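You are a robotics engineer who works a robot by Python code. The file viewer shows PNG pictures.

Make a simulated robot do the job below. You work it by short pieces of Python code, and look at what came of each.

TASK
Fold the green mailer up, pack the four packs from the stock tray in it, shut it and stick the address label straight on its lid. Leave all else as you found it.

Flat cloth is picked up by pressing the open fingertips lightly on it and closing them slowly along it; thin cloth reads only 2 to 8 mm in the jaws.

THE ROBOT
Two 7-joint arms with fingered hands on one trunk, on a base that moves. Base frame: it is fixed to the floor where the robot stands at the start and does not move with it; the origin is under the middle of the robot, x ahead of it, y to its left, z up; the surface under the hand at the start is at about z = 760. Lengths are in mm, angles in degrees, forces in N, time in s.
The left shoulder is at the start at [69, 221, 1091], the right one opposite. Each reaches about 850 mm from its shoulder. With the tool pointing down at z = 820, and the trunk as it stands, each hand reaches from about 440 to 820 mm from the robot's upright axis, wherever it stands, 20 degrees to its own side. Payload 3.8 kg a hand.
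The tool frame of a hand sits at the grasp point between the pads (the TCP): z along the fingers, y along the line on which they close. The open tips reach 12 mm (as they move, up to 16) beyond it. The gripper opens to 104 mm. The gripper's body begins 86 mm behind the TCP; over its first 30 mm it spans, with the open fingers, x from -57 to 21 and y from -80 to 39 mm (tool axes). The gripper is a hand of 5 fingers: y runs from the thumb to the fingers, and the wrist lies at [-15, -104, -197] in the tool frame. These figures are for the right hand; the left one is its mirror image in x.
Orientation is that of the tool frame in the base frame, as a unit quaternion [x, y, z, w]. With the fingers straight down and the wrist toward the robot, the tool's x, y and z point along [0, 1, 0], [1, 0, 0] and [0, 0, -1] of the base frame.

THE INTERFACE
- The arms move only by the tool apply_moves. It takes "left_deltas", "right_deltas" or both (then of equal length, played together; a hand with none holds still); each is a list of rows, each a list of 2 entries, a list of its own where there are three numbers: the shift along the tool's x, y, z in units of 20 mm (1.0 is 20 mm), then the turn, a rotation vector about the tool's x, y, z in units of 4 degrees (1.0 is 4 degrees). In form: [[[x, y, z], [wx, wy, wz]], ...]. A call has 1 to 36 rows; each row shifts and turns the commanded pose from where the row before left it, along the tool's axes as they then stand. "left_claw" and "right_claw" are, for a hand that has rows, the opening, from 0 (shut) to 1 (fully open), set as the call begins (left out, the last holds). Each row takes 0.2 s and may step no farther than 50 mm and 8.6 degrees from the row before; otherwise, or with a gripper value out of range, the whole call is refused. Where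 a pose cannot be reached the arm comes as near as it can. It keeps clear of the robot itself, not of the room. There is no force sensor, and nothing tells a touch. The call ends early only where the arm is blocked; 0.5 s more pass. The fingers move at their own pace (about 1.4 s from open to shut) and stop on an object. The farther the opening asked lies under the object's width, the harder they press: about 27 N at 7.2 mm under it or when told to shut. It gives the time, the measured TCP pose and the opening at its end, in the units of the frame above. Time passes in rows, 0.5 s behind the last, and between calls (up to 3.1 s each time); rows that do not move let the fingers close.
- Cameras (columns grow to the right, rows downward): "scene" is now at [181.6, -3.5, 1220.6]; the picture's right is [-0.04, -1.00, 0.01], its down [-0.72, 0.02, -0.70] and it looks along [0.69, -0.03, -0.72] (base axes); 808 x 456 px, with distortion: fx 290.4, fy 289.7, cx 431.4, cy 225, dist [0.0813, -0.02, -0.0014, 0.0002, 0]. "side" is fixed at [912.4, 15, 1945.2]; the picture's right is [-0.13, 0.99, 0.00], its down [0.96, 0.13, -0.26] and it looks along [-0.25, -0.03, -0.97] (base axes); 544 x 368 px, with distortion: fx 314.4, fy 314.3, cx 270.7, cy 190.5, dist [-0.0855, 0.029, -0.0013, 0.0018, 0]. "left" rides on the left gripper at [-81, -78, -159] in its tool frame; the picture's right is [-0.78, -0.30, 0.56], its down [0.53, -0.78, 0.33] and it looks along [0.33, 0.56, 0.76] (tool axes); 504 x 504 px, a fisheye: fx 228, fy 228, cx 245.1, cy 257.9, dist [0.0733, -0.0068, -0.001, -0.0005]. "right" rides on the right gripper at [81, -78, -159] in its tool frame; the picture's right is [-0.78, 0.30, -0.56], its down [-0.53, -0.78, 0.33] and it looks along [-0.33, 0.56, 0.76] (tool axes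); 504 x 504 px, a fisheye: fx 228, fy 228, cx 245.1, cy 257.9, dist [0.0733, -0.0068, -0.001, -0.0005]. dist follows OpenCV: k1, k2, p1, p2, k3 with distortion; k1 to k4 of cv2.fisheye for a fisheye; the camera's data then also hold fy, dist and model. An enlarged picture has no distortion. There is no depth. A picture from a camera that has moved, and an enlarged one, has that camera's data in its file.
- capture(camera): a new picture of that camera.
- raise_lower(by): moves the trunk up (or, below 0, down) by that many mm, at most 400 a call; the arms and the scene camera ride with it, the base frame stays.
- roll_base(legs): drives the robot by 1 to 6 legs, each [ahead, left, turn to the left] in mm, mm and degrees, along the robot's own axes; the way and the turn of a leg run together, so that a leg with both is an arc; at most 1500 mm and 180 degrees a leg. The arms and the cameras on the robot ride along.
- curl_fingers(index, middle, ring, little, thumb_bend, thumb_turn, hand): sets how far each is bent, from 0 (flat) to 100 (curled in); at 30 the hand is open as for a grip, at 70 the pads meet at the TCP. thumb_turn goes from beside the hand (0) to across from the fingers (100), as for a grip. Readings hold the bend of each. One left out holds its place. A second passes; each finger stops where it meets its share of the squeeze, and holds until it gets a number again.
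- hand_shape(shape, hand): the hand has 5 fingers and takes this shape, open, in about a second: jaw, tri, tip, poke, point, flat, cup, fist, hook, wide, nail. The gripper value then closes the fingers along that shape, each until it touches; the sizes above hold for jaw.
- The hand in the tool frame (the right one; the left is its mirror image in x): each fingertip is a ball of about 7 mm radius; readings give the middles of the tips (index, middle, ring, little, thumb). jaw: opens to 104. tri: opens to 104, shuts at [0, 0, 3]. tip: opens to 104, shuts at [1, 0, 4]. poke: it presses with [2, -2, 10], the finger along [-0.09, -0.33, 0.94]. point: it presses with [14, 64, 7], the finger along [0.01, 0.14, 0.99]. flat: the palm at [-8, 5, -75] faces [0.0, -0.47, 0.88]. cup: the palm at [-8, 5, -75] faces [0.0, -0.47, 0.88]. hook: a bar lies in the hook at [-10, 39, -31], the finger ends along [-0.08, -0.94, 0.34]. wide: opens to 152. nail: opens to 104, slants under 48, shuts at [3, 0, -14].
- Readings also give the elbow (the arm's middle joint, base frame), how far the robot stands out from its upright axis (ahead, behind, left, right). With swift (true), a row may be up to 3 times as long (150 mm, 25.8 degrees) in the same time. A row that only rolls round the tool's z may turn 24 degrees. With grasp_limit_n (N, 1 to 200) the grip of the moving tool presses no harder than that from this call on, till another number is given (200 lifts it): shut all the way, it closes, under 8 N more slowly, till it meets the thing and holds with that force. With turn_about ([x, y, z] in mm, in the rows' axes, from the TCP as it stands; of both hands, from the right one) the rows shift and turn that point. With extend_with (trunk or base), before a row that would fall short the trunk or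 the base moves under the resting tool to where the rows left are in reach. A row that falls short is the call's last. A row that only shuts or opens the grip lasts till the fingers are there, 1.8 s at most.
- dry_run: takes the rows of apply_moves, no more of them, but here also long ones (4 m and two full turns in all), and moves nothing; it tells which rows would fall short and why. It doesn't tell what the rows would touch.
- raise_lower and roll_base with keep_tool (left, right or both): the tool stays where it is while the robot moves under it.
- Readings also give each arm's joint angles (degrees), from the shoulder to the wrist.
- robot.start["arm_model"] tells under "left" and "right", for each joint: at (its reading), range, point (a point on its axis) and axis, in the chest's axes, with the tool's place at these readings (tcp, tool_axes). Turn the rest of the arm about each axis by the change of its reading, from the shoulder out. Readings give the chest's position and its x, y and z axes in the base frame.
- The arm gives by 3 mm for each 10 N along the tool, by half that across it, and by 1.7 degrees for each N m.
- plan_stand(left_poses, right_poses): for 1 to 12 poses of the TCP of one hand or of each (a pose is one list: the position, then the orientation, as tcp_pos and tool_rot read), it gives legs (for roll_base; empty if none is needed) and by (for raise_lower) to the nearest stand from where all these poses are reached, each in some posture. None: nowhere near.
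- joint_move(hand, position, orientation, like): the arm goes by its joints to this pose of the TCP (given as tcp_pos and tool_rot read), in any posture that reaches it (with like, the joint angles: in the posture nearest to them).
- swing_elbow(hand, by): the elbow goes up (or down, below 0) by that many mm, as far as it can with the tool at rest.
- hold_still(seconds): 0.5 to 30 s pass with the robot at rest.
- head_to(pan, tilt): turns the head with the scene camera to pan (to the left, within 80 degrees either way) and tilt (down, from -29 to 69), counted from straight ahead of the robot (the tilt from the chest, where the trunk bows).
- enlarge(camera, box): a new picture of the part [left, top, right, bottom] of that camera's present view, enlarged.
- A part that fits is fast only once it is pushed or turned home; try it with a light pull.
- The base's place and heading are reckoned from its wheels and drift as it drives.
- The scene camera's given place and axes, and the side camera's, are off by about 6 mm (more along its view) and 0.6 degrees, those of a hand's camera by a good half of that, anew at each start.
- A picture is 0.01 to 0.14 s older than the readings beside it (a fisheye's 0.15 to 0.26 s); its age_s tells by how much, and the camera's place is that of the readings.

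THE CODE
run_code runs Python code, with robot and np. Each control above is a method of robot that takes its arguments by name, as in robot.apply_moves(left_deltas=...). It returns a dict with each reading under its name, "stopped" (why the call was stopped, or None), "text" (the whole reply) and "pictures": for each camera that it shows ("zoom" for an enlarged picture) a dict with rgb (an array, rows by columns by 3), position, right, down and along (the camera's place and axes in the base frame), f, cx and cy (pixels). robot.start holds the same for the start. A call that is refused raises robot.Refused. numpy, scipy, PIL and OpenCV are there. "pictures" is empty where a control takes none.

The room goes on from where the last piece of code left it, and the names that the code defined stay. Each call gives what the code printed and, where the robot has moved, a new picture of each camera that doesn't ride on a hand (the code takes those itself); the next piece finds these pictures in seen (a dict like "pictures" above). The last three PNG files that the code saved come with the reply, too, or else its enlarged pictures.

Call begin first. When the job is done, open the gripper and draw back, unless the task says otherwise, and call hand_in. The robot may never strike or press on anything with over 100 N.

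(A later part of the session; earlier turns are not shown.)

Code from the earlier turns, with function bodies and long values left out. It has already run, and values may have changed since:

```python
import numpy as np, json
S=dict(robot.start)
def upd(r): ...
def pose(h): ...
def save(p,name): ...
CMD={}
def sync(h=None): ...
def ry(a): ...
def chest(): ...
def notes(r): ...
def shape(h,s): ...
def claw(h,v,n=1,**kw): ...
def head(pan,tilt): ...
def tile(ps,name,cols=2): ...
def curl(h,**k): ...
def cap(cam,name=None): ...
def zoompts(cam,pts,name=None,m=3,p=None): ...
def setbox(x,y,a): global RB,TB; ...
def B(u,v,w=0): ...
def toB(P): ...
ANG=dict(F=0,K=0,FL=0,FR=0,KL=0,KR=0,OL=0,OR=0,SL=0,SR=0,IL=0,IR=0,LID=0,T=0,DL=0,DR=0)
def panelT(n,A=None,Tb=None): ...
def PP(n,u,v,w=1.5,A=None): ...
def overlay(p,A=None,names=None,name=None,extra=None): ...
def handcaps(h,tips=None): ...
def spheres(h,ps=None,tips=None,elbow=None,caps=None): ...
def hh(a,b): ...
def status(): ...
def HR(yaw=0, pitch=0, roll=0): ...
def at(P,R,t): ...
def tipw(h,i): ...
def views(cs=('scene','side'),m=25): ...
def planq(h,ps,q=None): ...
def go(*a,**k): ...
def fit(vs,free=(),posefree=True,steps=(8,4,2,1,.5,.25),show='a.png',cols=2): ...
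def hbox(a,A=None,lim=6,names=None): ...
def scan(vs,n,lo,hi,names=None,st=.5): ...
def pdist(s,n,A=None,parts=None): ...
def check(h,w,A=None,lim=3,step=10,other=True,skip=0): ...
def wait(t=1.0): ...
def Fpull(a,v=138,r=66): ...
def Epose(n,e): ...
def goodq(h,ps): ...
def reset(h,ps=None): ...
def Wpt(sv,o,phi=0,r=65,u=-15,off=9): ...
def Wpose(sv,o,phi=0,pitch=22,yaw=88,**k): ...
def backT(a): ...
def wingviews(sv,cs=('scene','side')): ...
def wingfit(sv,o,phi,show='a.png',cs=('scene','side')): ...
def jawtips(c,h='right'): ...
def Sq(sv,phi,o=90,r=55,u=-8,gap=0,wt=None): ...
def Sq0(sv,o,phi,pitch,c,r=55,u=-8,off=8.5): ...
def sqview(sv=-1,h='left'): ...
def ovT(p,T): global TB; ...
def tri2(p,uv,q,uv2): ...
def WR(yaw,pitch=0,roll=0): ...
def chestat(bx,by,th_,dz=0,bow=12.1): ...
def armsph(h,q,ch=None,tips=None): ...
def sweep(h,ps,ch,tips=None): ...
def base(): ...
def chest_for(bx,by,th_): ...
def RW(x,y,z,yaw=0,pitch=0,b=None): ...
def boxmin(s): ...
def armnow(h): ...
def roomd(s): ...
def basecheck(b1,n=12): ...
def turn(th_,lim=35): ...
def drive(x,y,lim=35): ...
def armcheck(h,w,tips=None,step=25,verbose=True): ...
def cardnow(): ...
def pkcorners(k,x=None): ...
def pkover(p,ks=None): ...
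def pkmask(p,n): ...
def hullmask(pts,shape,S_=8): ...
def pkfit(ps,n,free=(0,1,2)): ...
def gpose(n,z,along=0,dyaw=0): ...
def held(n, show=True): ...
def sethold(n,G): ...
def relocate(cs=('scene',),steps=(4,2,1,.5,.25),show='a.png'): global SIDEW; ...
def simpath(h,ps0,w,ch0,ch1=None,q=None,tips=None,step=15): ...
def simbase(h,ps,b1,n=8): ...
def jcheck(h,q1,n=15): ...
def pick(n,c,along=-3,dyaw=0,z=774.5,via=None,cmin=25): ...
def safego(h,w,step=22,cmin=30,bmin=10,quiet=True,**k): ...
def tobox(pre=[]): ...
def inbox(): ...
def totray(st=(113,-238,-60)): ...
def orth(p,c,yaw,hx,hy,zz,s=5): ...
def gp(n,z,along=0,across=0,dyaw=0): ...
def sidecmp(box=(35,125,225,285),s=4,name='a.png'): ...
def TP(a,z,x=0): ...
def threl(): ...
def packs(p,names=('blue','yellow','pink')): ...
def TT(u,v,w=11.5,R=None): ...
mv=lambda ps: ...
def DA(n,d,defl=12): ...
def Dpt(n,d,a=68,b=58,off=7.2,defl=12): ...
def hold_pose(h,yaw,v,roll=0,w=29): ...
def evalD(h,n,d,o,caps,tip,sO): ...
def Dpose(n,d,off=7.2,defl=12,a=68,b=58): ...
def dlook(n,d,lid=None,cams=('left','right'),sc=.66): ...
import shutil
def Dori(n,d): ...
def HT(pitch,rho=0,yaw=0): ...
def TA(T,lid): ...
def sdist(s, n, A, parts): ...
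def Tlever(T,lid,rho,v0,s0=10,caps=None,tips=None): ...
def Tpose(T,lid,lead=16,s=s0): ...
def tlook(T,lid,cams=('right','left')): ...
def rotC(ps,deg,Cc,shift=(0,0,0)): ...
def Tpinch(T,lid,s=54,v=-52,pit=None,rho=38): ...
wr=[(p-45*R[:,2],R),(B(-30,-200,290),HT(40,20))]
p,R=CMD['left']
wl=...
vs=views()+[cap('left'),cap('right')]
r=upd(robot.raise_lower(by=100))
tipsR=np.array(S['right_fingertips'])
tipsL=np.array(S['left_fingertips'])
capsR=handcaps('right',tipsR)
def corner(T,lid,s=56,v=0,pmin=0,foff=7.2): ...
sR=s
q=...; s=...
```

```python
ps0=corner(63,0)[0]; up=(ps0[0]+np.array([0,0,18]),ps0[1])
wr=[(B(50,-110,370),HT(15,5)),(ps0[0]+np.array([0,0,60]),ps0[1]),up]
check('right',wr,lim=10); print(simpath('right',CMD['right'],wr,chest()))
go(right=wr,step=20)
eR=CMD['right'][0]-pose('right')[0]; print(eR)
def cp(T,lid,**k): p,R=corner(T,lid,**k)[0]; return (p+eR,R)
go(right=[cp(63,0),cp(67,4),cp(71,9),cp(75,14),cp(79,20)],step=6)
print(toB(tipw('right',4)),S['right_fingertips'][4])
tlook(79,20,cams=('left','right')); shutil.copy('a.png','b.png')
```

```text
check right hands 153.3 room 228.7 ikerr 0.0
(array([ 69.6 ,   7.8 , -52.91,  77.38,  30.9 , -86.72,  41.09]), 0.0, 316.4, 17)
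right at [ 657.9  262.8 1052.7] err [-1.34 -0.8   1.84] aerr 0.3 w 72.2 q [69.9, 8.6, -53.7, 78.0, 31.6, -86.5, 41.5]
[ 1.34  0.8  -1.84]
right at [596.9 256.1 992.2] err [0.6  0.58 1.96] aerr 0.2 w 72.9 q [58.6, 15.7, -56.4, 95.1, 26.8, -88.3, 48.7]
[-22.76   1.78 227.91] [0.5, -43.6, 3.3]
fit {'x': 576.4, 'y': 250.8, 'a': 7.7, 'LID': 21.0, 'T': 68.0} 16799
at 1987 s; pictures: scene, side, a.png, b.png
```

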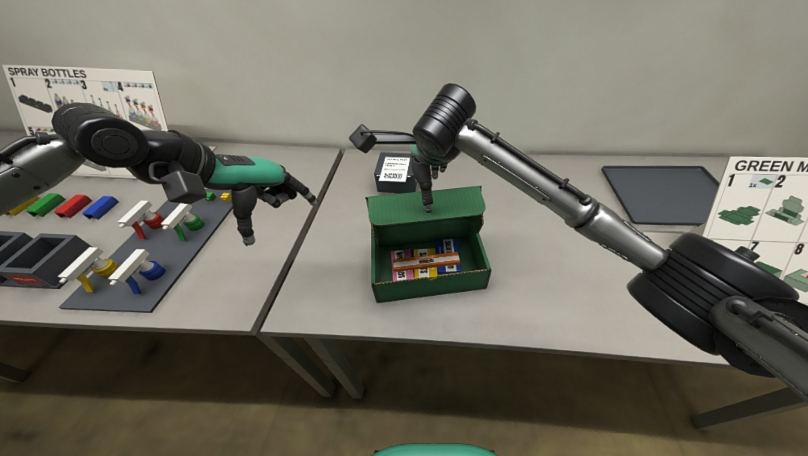

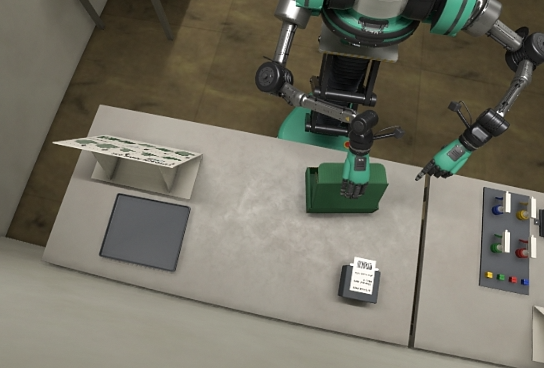

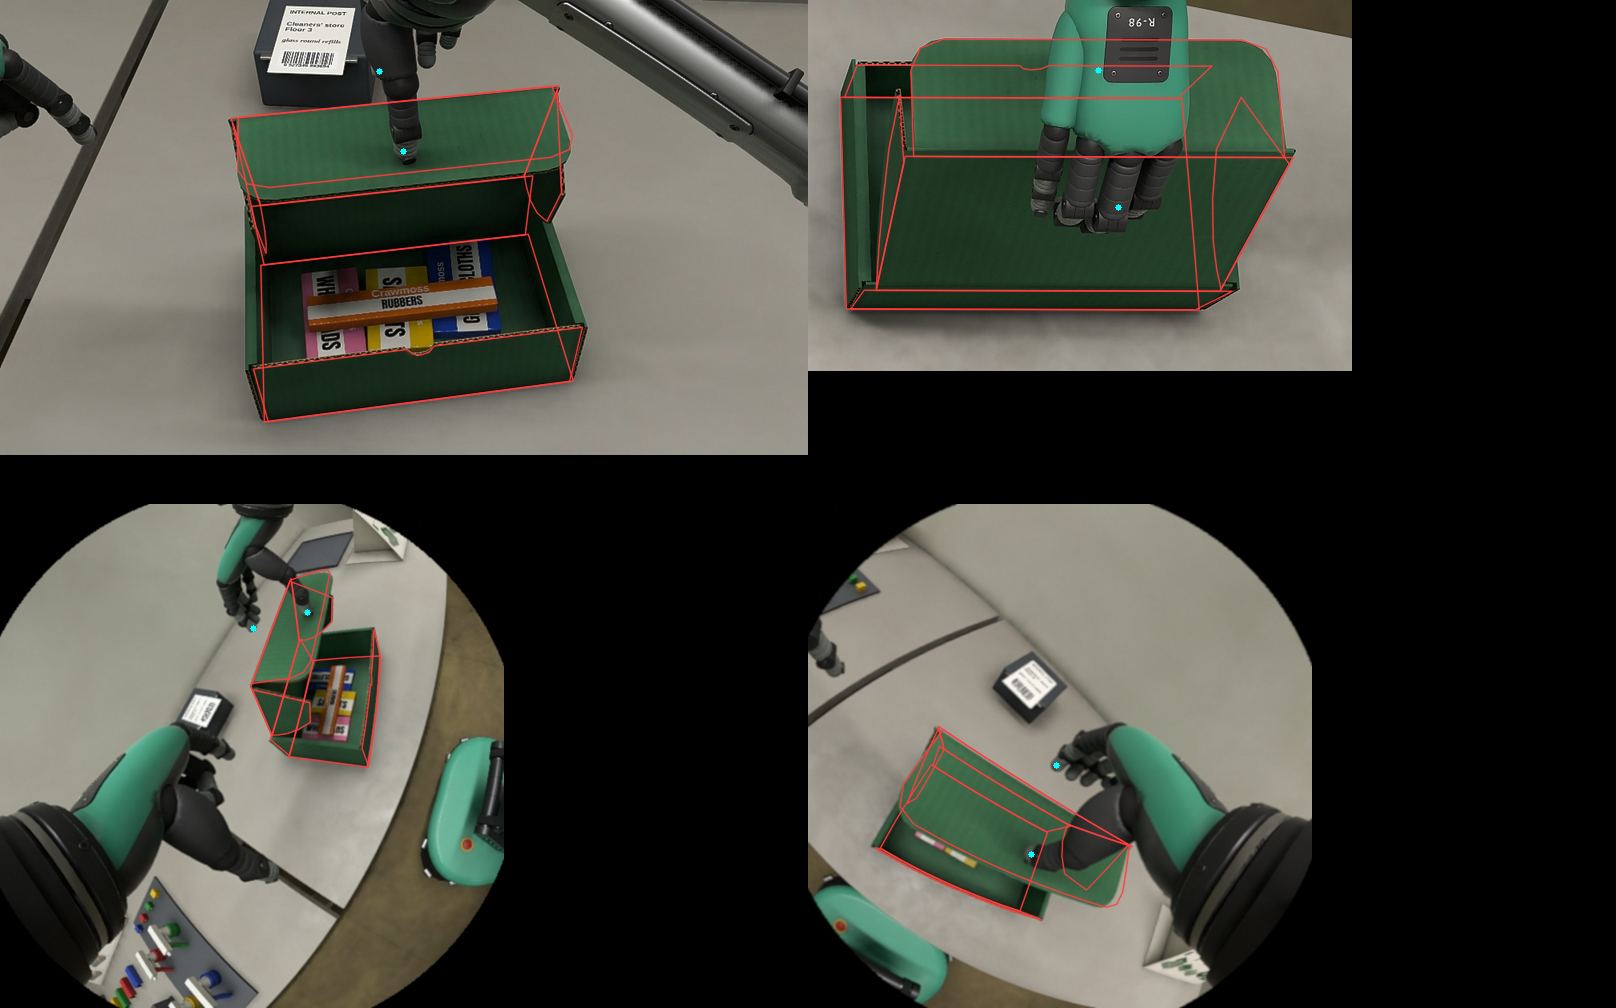

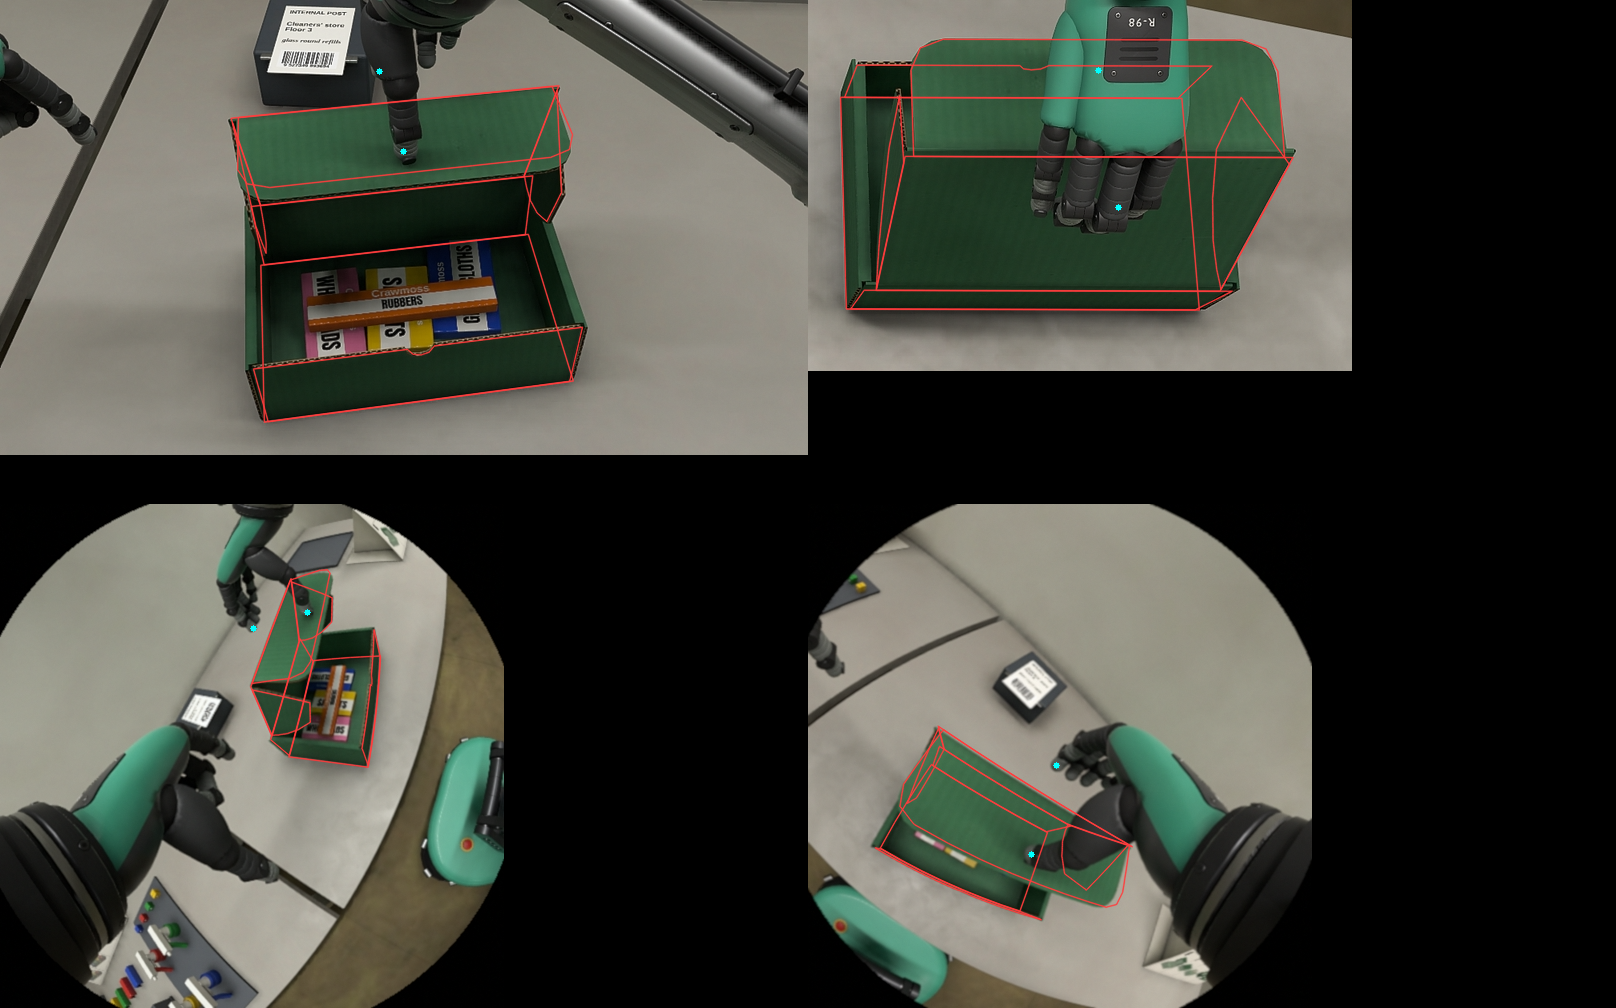

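```python
def tlook(T,lid,cams=('left','right'),name='a.png',posefree=True):
    vs=views()+[cap(c) for c in cams]; ANG['T']=T; ANG['LID']=lid
    fit(vs[:2],free=('LID',),steps=(4,2,1,.5),show=None,posefree=posefree)
    scan(vs,'LID',ANG['LID']-5,ANG['LID']+5,names=['LID']); scan(vs[:1]+vs[2:],'T',T-14,T+14)
    tile([overlay(p,names=['B','F','K','LID','T','DL','DR'],extra=[tipw('right',4),tipw('right',0)]) for p in vs],name,2); return vs
go(right=[cp(78,l,s=53) for l in (25,30,35,40,45,51)],step=7)
print(toB(tipw('right',4)),S['right_fingertips'][4],S['right_fingertips'][0])
vs=tlook(77,51)
```

```text
right at [536.2 246.4 923.9] err [-0.88 -0.01  3.26] aerr 0.5 w 70.7 q [47.4, 23.9, -62.9, 109.3, 15.8, -84.4, 57.8]
[-83.75   1.34 156.6 ] [0.5, -43.6, 3.3] [6.4, 41.2, 3.4]
fit {'x': 575.4, 'y': 251.8, 'a': 7.7, 'LID': 49.0} 3416
Traceback (most recent call last):
  File "code246", line 9, in <module>
    vs=tlook(77,51)
  File "code246", line 5, in tlook
    scan(vs,'LID',ANG['LID']-5,ANG['LID']+5,names=['LID']); scan(vs[:1]+vs[2:],'T',T-14,T+14)
    ~~~~^^^^^^^^^^^^^^^^^^^^^^^^^^^^^^^^^^^^^^^^^^^^^^^^^^
  File "code73", line 19, in scan
    A=dict(ANG);A[n]=a; P=np.concatenate([FE[m]@panelT(m,A)[:3,:3].T+panelT(m,A)[:3,3] for m in names or desc(n)])
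                                          ~~~~~^~~~~~~~~~~~~~~~~~~~~
ValueError: matmul: Input operand 1 has a mismatch in its core dimension 0, with gufunc signature (n?,k),(k,m?)->(n?,m?) (size 3 is different from 2)
at 1993 s; pictures: scene, side, 2296_zoom.png, 2298_zoom.png
```

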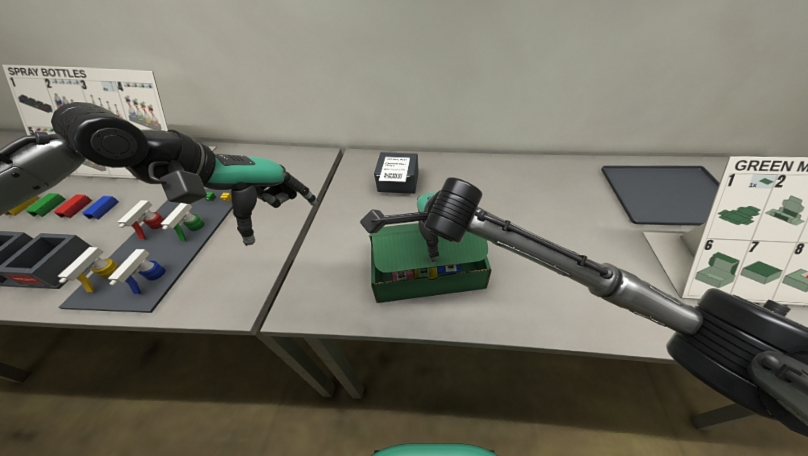

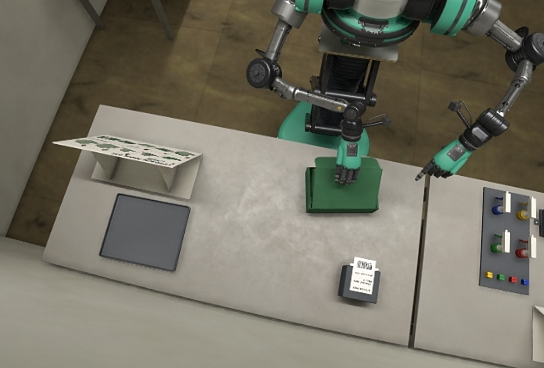

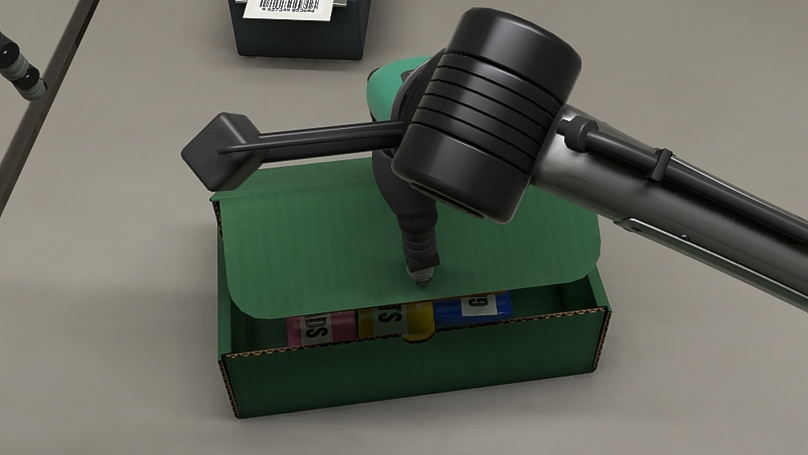

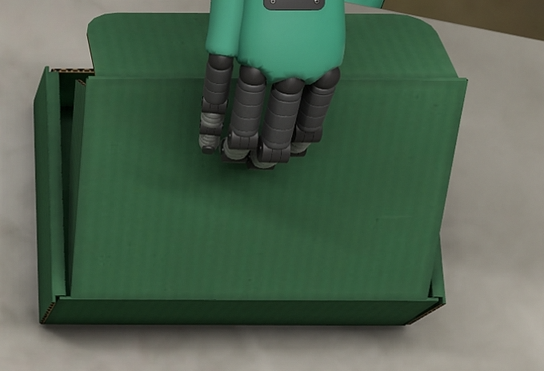

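```python
def tlook(T,lid,cams=('left','right'),name='a.png',posefree=True):
    vs=views()+[cap(c) for c in cams]; ANG['T']=T; ANG['LID']=lid
    fit(vs[:2],free=('LID',),steps=(4,2,1,.5),show=None,posefree=posefree)
    scan(vs[:1]+vs[2:],'T',T-14,T+14)
    tile([overlay(p,names=['B','F','K','LID','T','DL','DR'],extra=[tipw('right',4),tipw('right',0)]) for p in vs],name,2); return vs
vs=tlook(77,49,name='b.png')
RLs=HR(-90,0,0)
wl=[(B(60,250,200),HR(-70)),(B(104,170,150),RLs),(B(104,32,130),RLs),(B(100,32,66),RLs)]
check('left',wl,lim=12); print(simpath('left',CMD['left'],wl,chest())); armcheck('left',wl)
```

```text
fit {'x': 575.4, 'y': 251.8, 'a': 7.7, 'LID': 49.0} 4074
scan T 90.5 [(63.5, 0.0), (90.5, 0.03), (69.5, 0.01)]
   39 / 42 K:idx2 11, K:th2 11, LID:idx2 11, LID:th2 11
   40 / 42 K:idx2 10, K:th2 10, K:idx1 10, LID:idx2 10, LID:th2 10, LID:idx1 10
   41 / 42 K:idx1 7, K:idx2 8, K:th1 8, LID:idx1 7, LID:idx2 8, LID:th1 8
check left hands 34.7 room 99.2 ikerr 0.7
(array([ 69.71,  -0.25, -48.96,  12.01,  84.2 , -66.77, -85.37]), 0.7, 561.6, 10)
armcheck {'card': 561.6, 'box': 7, 'disp': 99.9, 'nb': 193.7, 'table': 57.9} ik 0.7 [ 69.  -0. -48.  12.  83. -67. -85.]
at 1995 s; pictures: b.png
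```

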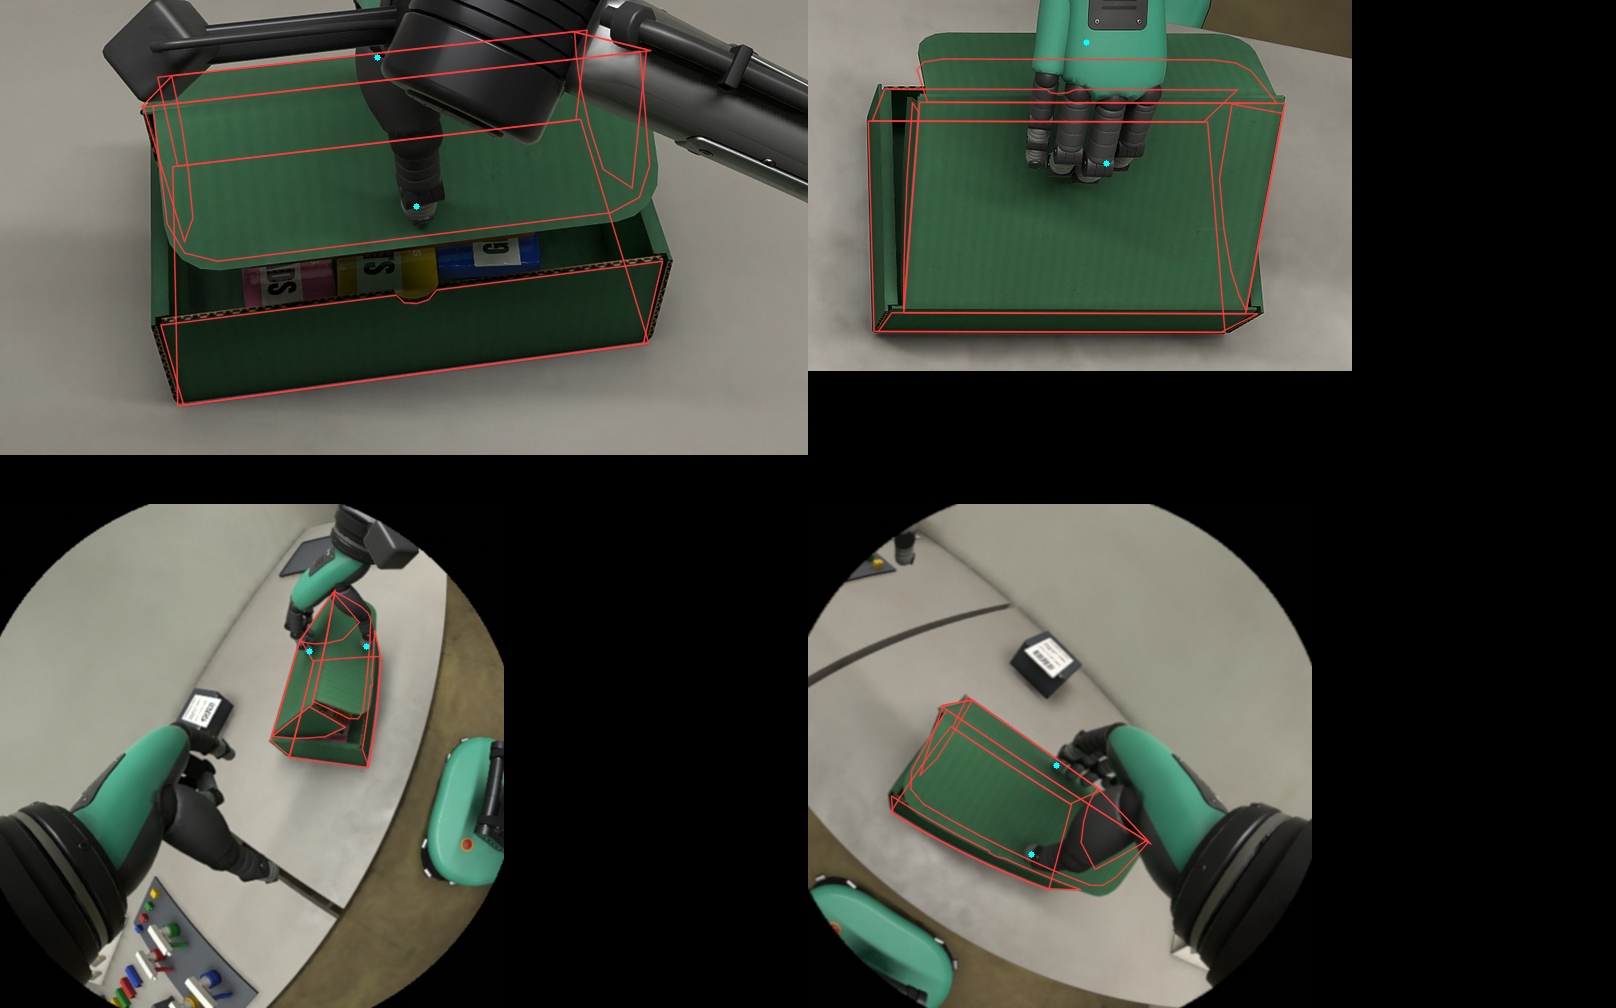

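```python
ANG['T']=73; ANG['LID']=52; capsL=handcaps('left',tipsL)
def stoppose(yaw,pit,roll,vv=32,w=62):
    R=HR(yaw,pit,roll)
    for u in np.arange(115,80,-.5):
        s=spheres('left',(B(u,vv,w),R),caps=capsL); di=min(pdist(s,n,parts=('idx',)) for n in('K','LID')); dt=min(pdist(s,n,parts=('th',)) for n in('K','LID'))
        if min(di,dt)<=0: return (B(u,vv,w),R),u,round(di,1),round(dt,1),hbox(s,lim=10)
for o in[(-90,0,10),(-90,3,12),(-89,3,12),(-91,3,12)]:
    ps,u,di,dt,hb=stoppose(*o); q,el,e_=planq('left',ps); s=armsph('left',q,tips=tipsL)
    print(o,u,di,dt,hb,np.round(q),[hh(s,spheres('right',corner(T,l)[0],caps=capsR)) for T,l in ((78,51),(106,55),(106,68))])
```

```text
(-90, 0, 10) 96.5 0.1 -0.3 K:th1 -0, K:idx1 0, K:th2 1, LID:th1 -0, LID:idx1 0, LID:th2 1 [ 56.  14. -50.  48.  76. -60. -72.] [(57.7, 'palm', 'idx2'), (42.0, 'palm', 'idx2'), (56.6, 'palm', 'idx2')]
(-90, 3, 12) 97.5 0.3 -0.3 K:th1 -0, K:idx1 0, K:th2 1, LID:th1 -0, LID:idx1 0, LID:th2 1, T:cam 5, DL:cam 4 [ 54.  15. -49.  50.  78. -58. -75.] [(55.9, 'palm', 'idx2'), (40.3, 'palm', 'idx2'), (54.9, 'palm', 'idx2')]
(-89, 3, 12) 98.5 2.1 -0.2 K:th1 -0, K:th2 1, K:idx1 2, LID:th1 -0, LID:th2 1, LID:cam 2, T:cam 3, DL:cam 3 [ 54.  16. -49.  51.  77. -57. -73.] [(57.2, 'palm', 'idx2'), (41.6, 'palm', 'idx2'), (56.2, 'palm', 'idx2')]
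(-91, 3, 12) 98.0 -0.0 1.1 K:idx1 -0, K:th1 1, K:idx2 2, LID:idx1 -0, LID:th1 1, LID:idx2 2, T:cam 7, DL:cam 5 [ 54.  15. -48.  49.  78. -58. -76.] [(56.1, 'palm', 'idx2'), (40.6, 'palm', 'idx2'), (55.1, 'palm', 'idx2')]
at 1995 s; pictures: none, as the robot has not moved
```

```python
psS,u,di,dt,hb=stoppose(-90,-1,6); print(u,di,dt,hb); RLs=psS[1]
wl=[(B(60,260,215),HR(-70)),(B(u+10,190,160),RLs),(B(u+10,32,125),RLs),(B(u+7,32,62),RLs)]
check('left',wl,lim=20); r=simpath('left',CMD['left'],wl,chest()); print(r); armcheck('left',wl)
assert r[1]<1 and r[3]>8
go(left=wl[:3],step=20,quiet=True); go(left=wl[3],step=10)
eL=CMD['left'][0]-pose('left')[0]
go(left=(B(u+2.5,32,62)+eL,RLs),step=3)
print(toB(pose('left')[0]),toB(tipw('left',0)),toB(tipw('left',4))); status()
vs=views()+[cap('left'),cap('right')]
tile([overlay(p,names=['B','F','K','LID','T','DL','DR'],extra=[tipw('right',4),tipw('right',0)]) for p in vs],'a.png',2)
```

```text
95.0 -0.1 0.3 K:idx1 -0, K:th1 0, K:th2 1, LID:idx1 -0, LID:th1 0, LID:th2 1
   38 / 43 K:idx2 18, LID:idx2 18
   39 / 43 K:idx2 14, K:th2 15, K:idx1 20, LID:idx2 14, LID:th2 15, LID:idx1 20
   40 / 43 K:idx2 12, K:th2 12, K:idx1 13, LID:idx2 12, LID:th2 12, LID:idx1 13
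   41 / 43 K:idx1 9, K:idx2 10, K:th2 10, LID:idx1 9, LID:idx2 10, LID:th2 10
   42 / 43 K:th1 7, K:idx1 7, K:th2 8, LID:th1 7, LID:idx1 7, LID:th2 8
check left hands 58.9 room 101.6 ikerr 0.0
(array([ 61.4 ,   9.2 , -51.39,  35.92,  79.45, -62.37, -75.39]), 0.0, 562.5, 32)
armcheck {'card': 562.5, 'box': 7, 'disp': 101.6, 'nb': 191.3, 'table': 52.7} ik 0.0 [ 61.   9. -50.  36.  78. -63. -75.]
left at [670.6 297.7 823.2] err [-1.6   0.39  0.2 ] aerr 0.4 w 89.6 q [59.8, 8.8, -47.1, 37.2, 75.4, -64.0, -75.3]
left at [668.7 296.7 822.6] err [-0.64  0.38 -0.2 ] aerr 0.4 w 89.6 q [59.3, 9.2, -47.2, 38.5, 75.2, -63.9, -74.6]
[98.45 31.87 61.6 ] [ 98.22 -25.69  58.6 ] [99.56 90.66 61.99]
hands (61.2, 'palm', 'idx2') card (343.4, 'fore') L K:idx1 3, K:th1 4, K:idx2 5, LID:idx1 3, LID:th1 4, LID:th2 5 R LID:idx2 4, LID:mid2 4, T:th2 -2
at 2005 s; pictures: scene, side, a.png
```

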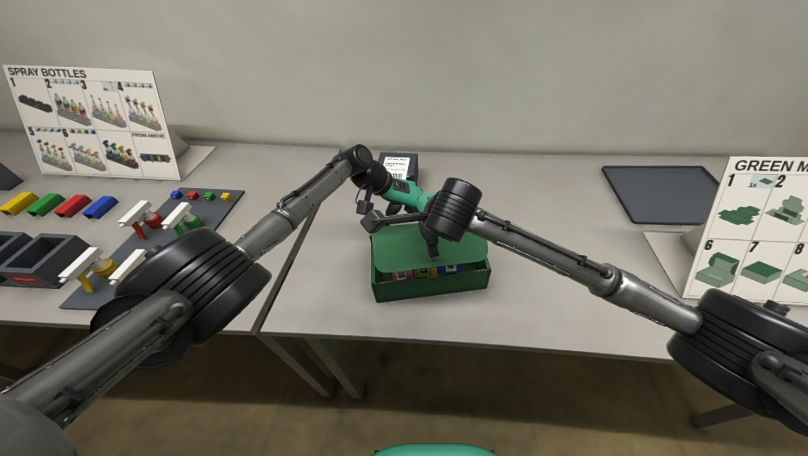

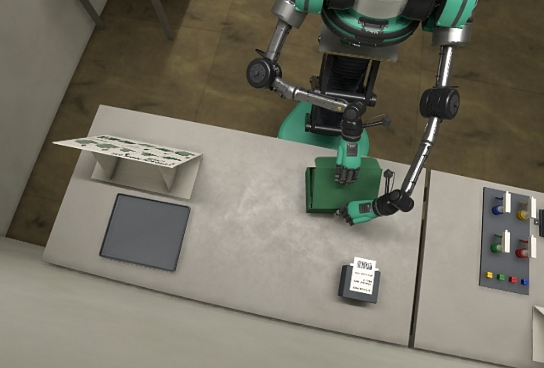

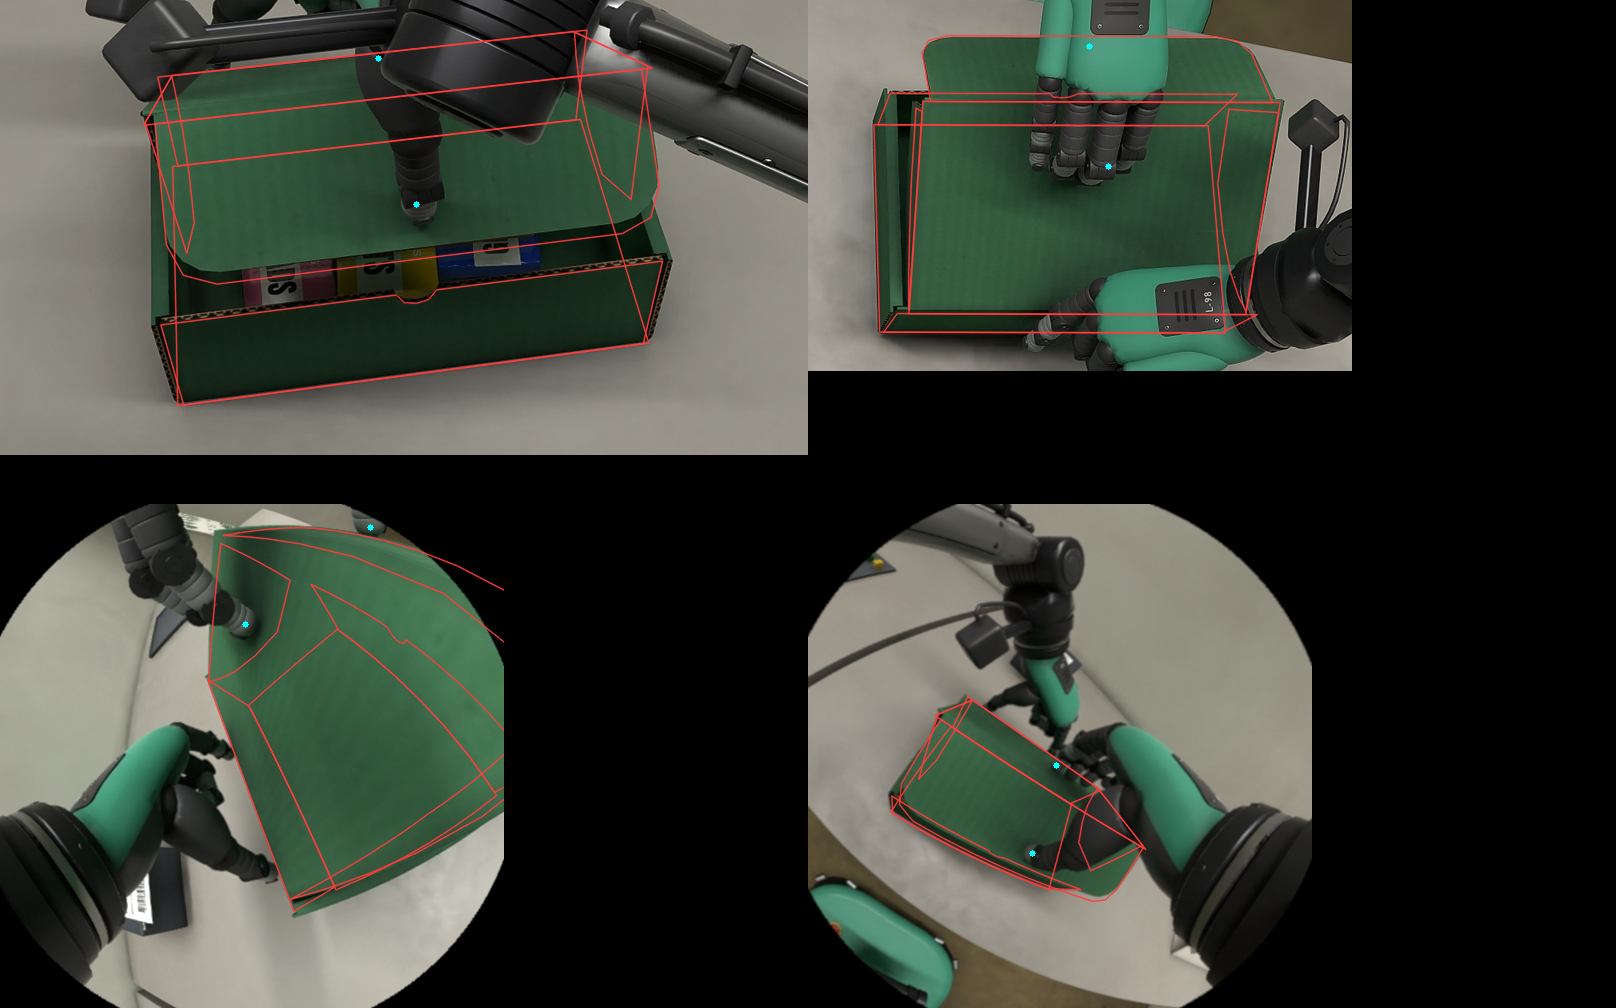

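```python
go(left=(B(u-0.5,32,62)+eL,RLs),step=2,quiet=True)
eR=np.array([1.,0.5,-3.])
def fromtips():
    Pi=[tipw('right',i) for i in (0,1)]; Pt=tipw('right',4)
    ls=np.arange(40,100,.1); hs=[]
    for l in ls:
        Tl=panelT('LID',TA(90,l)); hs.append(min(-((p-Tl[:3,3])@Tl[:3,:3])[2] for p in Pi))
    l=ls[np.argmin(np.abs(np.array(hs)-7.2))]
    Ts=np.arange(55,125,.1); h2=[]
    for T in Ts:
        Tt=panelT('T',TA(T,l)); h2.append(-((Pt-Tt[:3,3])@Tt[:3,:3])[2])
    T=Ts[np.argmin(np.abs(np.array(h2)-7.4))]; Tt=panelT('T',TA(T,l)); s=((Pt-Tt[:3,3])@Tt[:3,:3])[0]-312
    print('from tips: lid %.1f T %.1f s %.1f tip'%(l,T,s),np.round(toB(PP('T',384.5,0,0,TA(T,l))),1)); return l,T
go(right=[cp(T,l,s=55) for T,l in ((80,53),(86,54),(92,54),(98,54),(103,54),(108,54))],step=6)
vs=views()+[cap('left'),cap('right')]
fit(vs[:2],free=(),steps=(2,1,.5),show=None)
ANG['LID'],ANG['T']=fromtips(); print(S['right_fingertips'],S['left_fingertips'])
tile([overlay(p,names=['B','F','K','LID','T'],extra=[tipw('right',4),tipw('right',0)]) for p in vs],'a.png',2)
```

```text
right at [549.1 249.1 898. ] err [-0.77  0.06  2.72] aerr 0.5 w 74.2 q [43.8, 25.2, -66.3, 108.0, 4.4, -75.9, 62.1]
fit {'x': 580.4, 'y': 251.8, 'a': 7.5} 10475
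from tips: lid 55.9 T 100.5 s 54.2 tip [-76.1   0.  105. ]
[[6.4, 41.2, 3.4], [-11.0, 42.1, 4.3], [-27.3, 42.8, -0.1], [-42.6, 44.2, -12.9], [-0.6, -45.2, 3.0]] [[0.4, 55.8, 1.8], [8.1, -4.1, -48.5], [25.2, -7.1, -54.4], [36.2, -8.9, -62.7], [0.8, -58.8, 0.6]]
at 2010 s; pictures: scene, side, a.png
```

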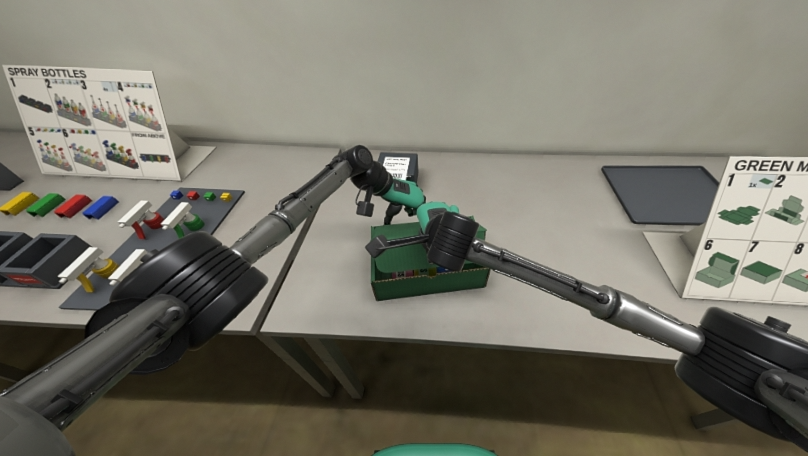

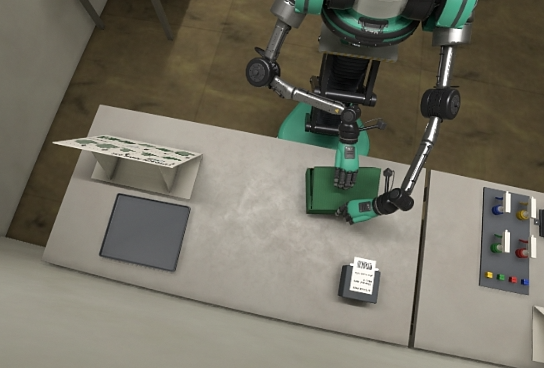

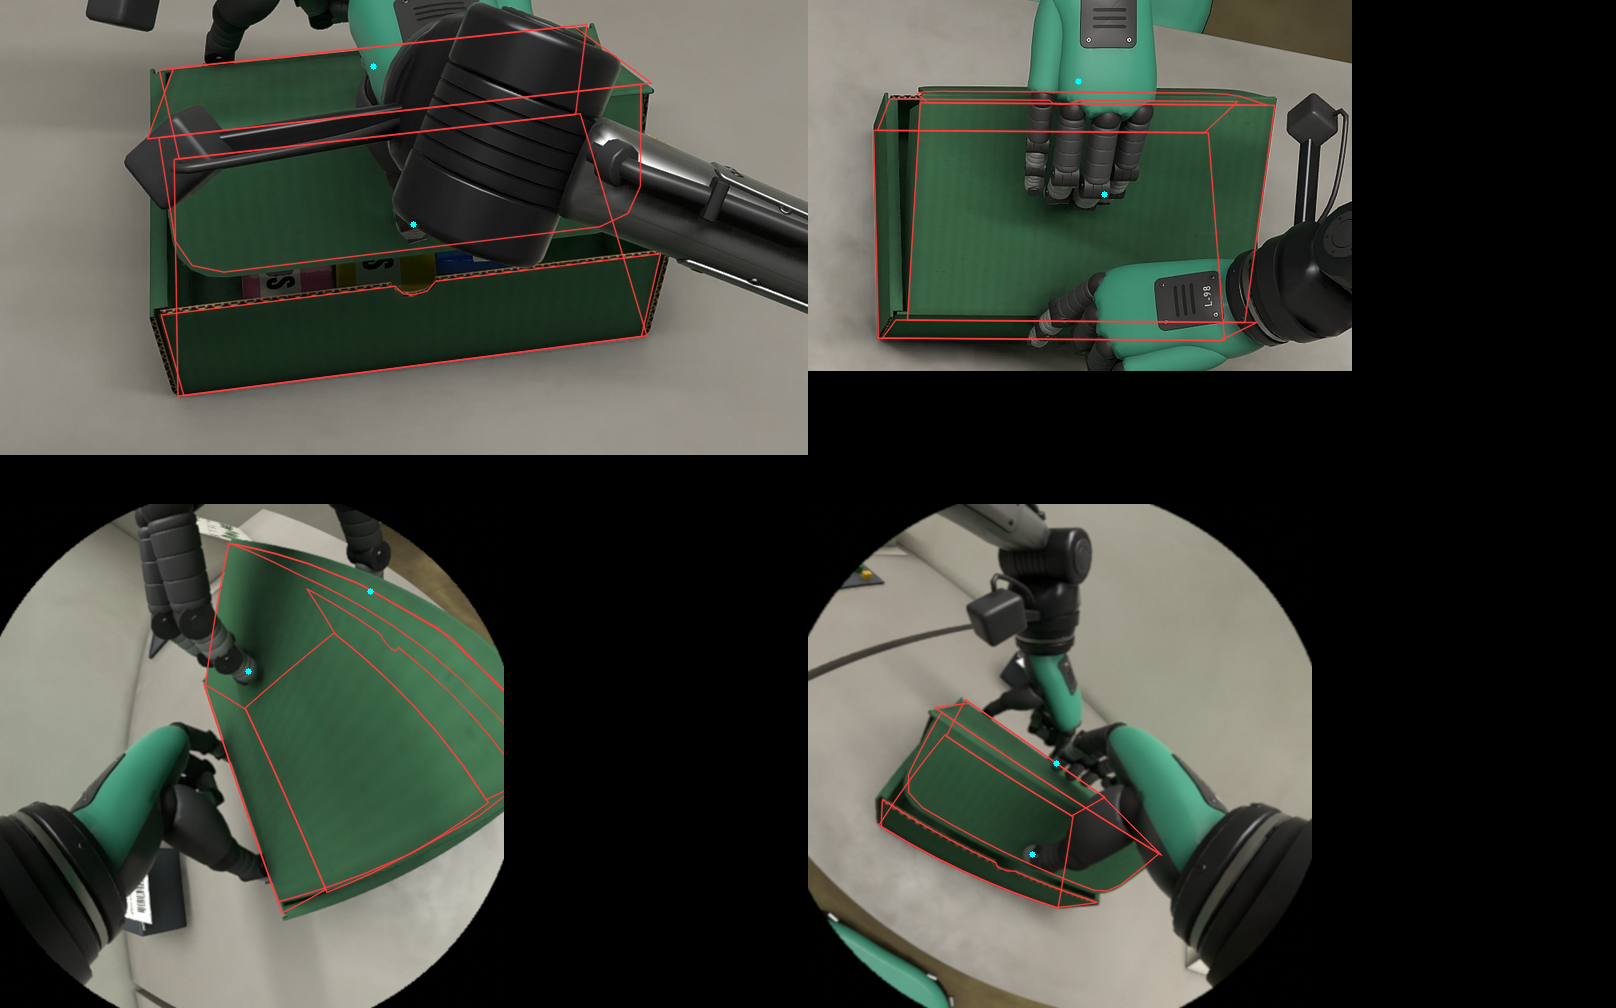

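```python
tipsR=np.array(S['right_fingertips']); eR=np.array([1.,0.5,-2.7])
go(right=[cp(T,l,s=55) for T,l in ((104,56),(108,56))],step=4)
vs=views(); fit(vs,free=(),steps=(2,1,.5),show=None); l,T=fromtips()
if T>=105:
    go(right=[cp(108,l,s=55) for l in (60,64,68)],step=6)
vs=views()+[cap('left'),cap('right')]; ANG['LID'],ANG['T']=fromtips()
fit(vs[:2],free=(),steps=(2,1,.5),show=None)
ANG['LID'],ANG['T']=fromtips(); print(S['right_fingertips'],S['left_fingertips'])
save(zoompts('right',[B(-80,v,w) for v in(-125,125) for w in(50,150)],m=5),'b.png')
tile([overlay(p,names=['F','LID','T'],extra=[tipw('right',4),tipw('right',0)]) for p in vs],'a.png',2)
```

```text
right at [554.8 249.8 894.1] err [-1.17  0.2   3.28] aerr 0.2 w 72.5 q [44.7, 24.9, -67.0, 106.3, 4.7, -74.7, 63.0]
fit {'x': 580.9, 'y': 251.8, 'a': 7.5} 2508
from tips: lid 55.9 T 107.2 s 54.9 tip [-68.3   0.  101.7]
right at [545.8 248.1 869.3] err [-2.1  -0.37  1.91] aerr 0.3 w 70.5 q [38.2, 27.6, -71.5, 107.7, -15.5, -67.6, 73.1]
from tips: lid 68.8 T 108.7 s 52.4 tip [-67.6  -0.   67.5]
fit {'x': 579.4, 'y': 251.8, 'a': 7.6} 3797
from tips: lid 68.4 T 110.3 s 53.1 tip [-65.6   0.   68.3]
[[6.4, 41.2, 3.4], [-11.0, 42.1, 4.3], [-27.3, 42.8, -0.1], [-42.6, 44.2, -12.9], [-0.9, -43.1, 3.0]] [[-0.3, 49.3, 5.5], [8.1, -4.1, -48.5], [25.2, -7.1, -54.4], [36.2, -8.9, -62.7], [0.8, -58.8, 0.6]]
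at 2016 s; pictures: scene, side, b.png, a.png
```

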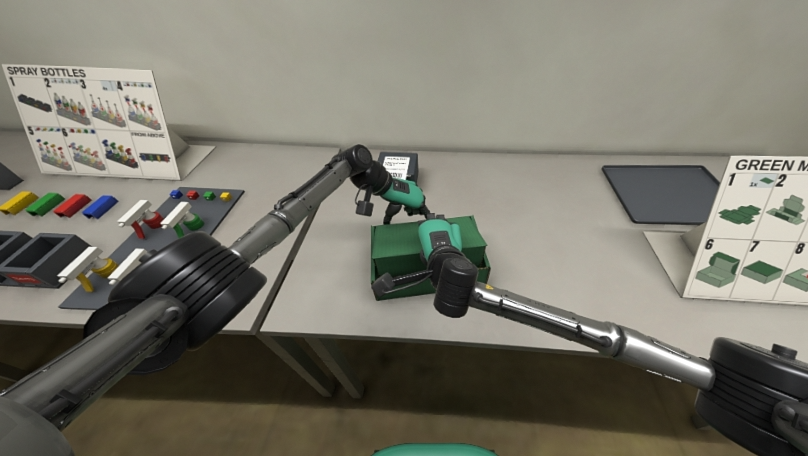

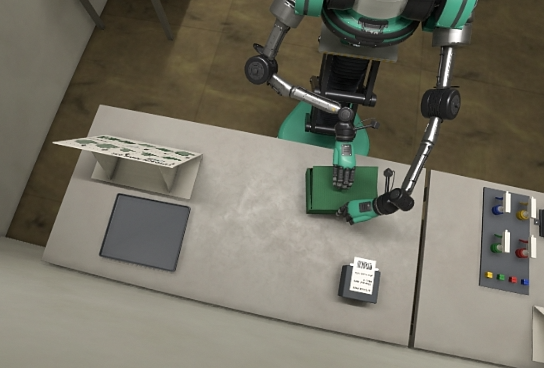

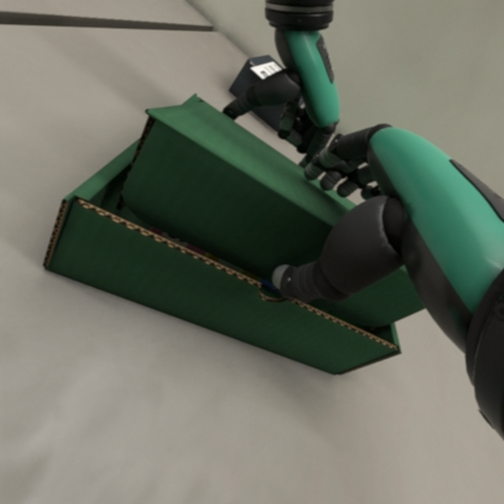

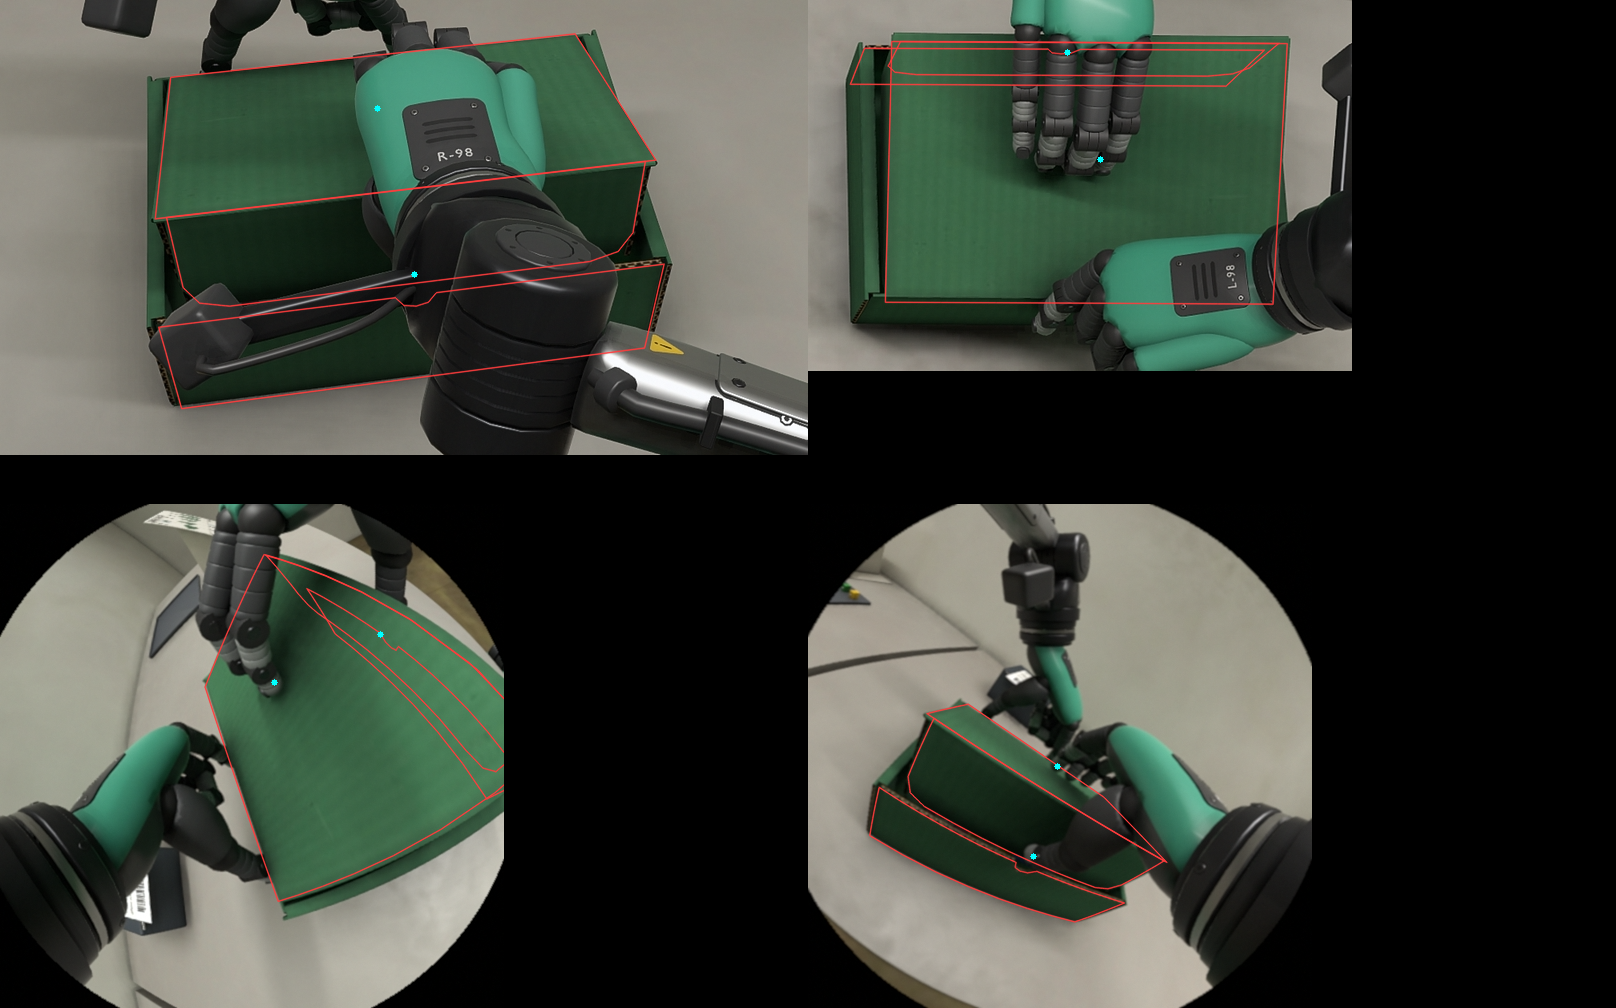

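```python
p0,R0=CMD['right']; tipM=tipsR[1]; Pm=p0+R0@tipM; pit0=np.degrees(np.arcsin((RB.T@R0)[0,2])); print(pit0)
Hh=PP('LID',157.5,0)
def about(P,C,deg): Q=RB@ry(-deg)@RB.T; return C+Q@(P-C)
ways=[at(about(Pm,Hh,k*1.5),HT(p_,0),tipM) for k,p_ in zip((0,.3,.6,1,1.5),np.linspace(pit0-5,0,5))]
go(right=ways,step=6,astep=4,quiet=True)
curl('right',thumb_bend=30)
go(right=[at(about(Pm,Hh,d),HT(0,0),tipM) for d in (6,10,14,18,21)],step=5)
l,T=fromtips(); ANG['LID']=l; ANG['T']=92
print(S['right_fingertips'])
vs=views()+[cap('left'),cap('right')]; fit(vs[:2],free=(),steps=(2,1,.5),show=None)
save(zoompts('right',[B(-80,v,w) for v in(-125,125) for w in(30,110)],m=5),'b.png')
tile([overlay(p,names=['F','LID'],extra=[tipw('right',4),tipw('right',0)]) for p in vs],'a.png',2)
```

```text
24.24993857710948
right at [536.4 247.  859.1] err [-0.13  0.14  2.92] aerr 0.4 w 83.2 q [44.3, 22.6, -65.4, 101.3, 14.9, -77.8, 58.1]
from tips: lid 87.2 T 124.9 s -18.0 tip [-37.   -0.   28.4]
[[6.2, 40.1, 2.9], [-10.4, 42.0, 3.6], [-26.5, 34.7, 0.2], [-43.1, 36.4, -11.8], [-3.5, -58.0, 2.1]]
fit {'x': 576.9, 'y': 252.8, 'a': 7.2} 3810
at 2024 s; pictures: scene, side, b.png, a.png
```

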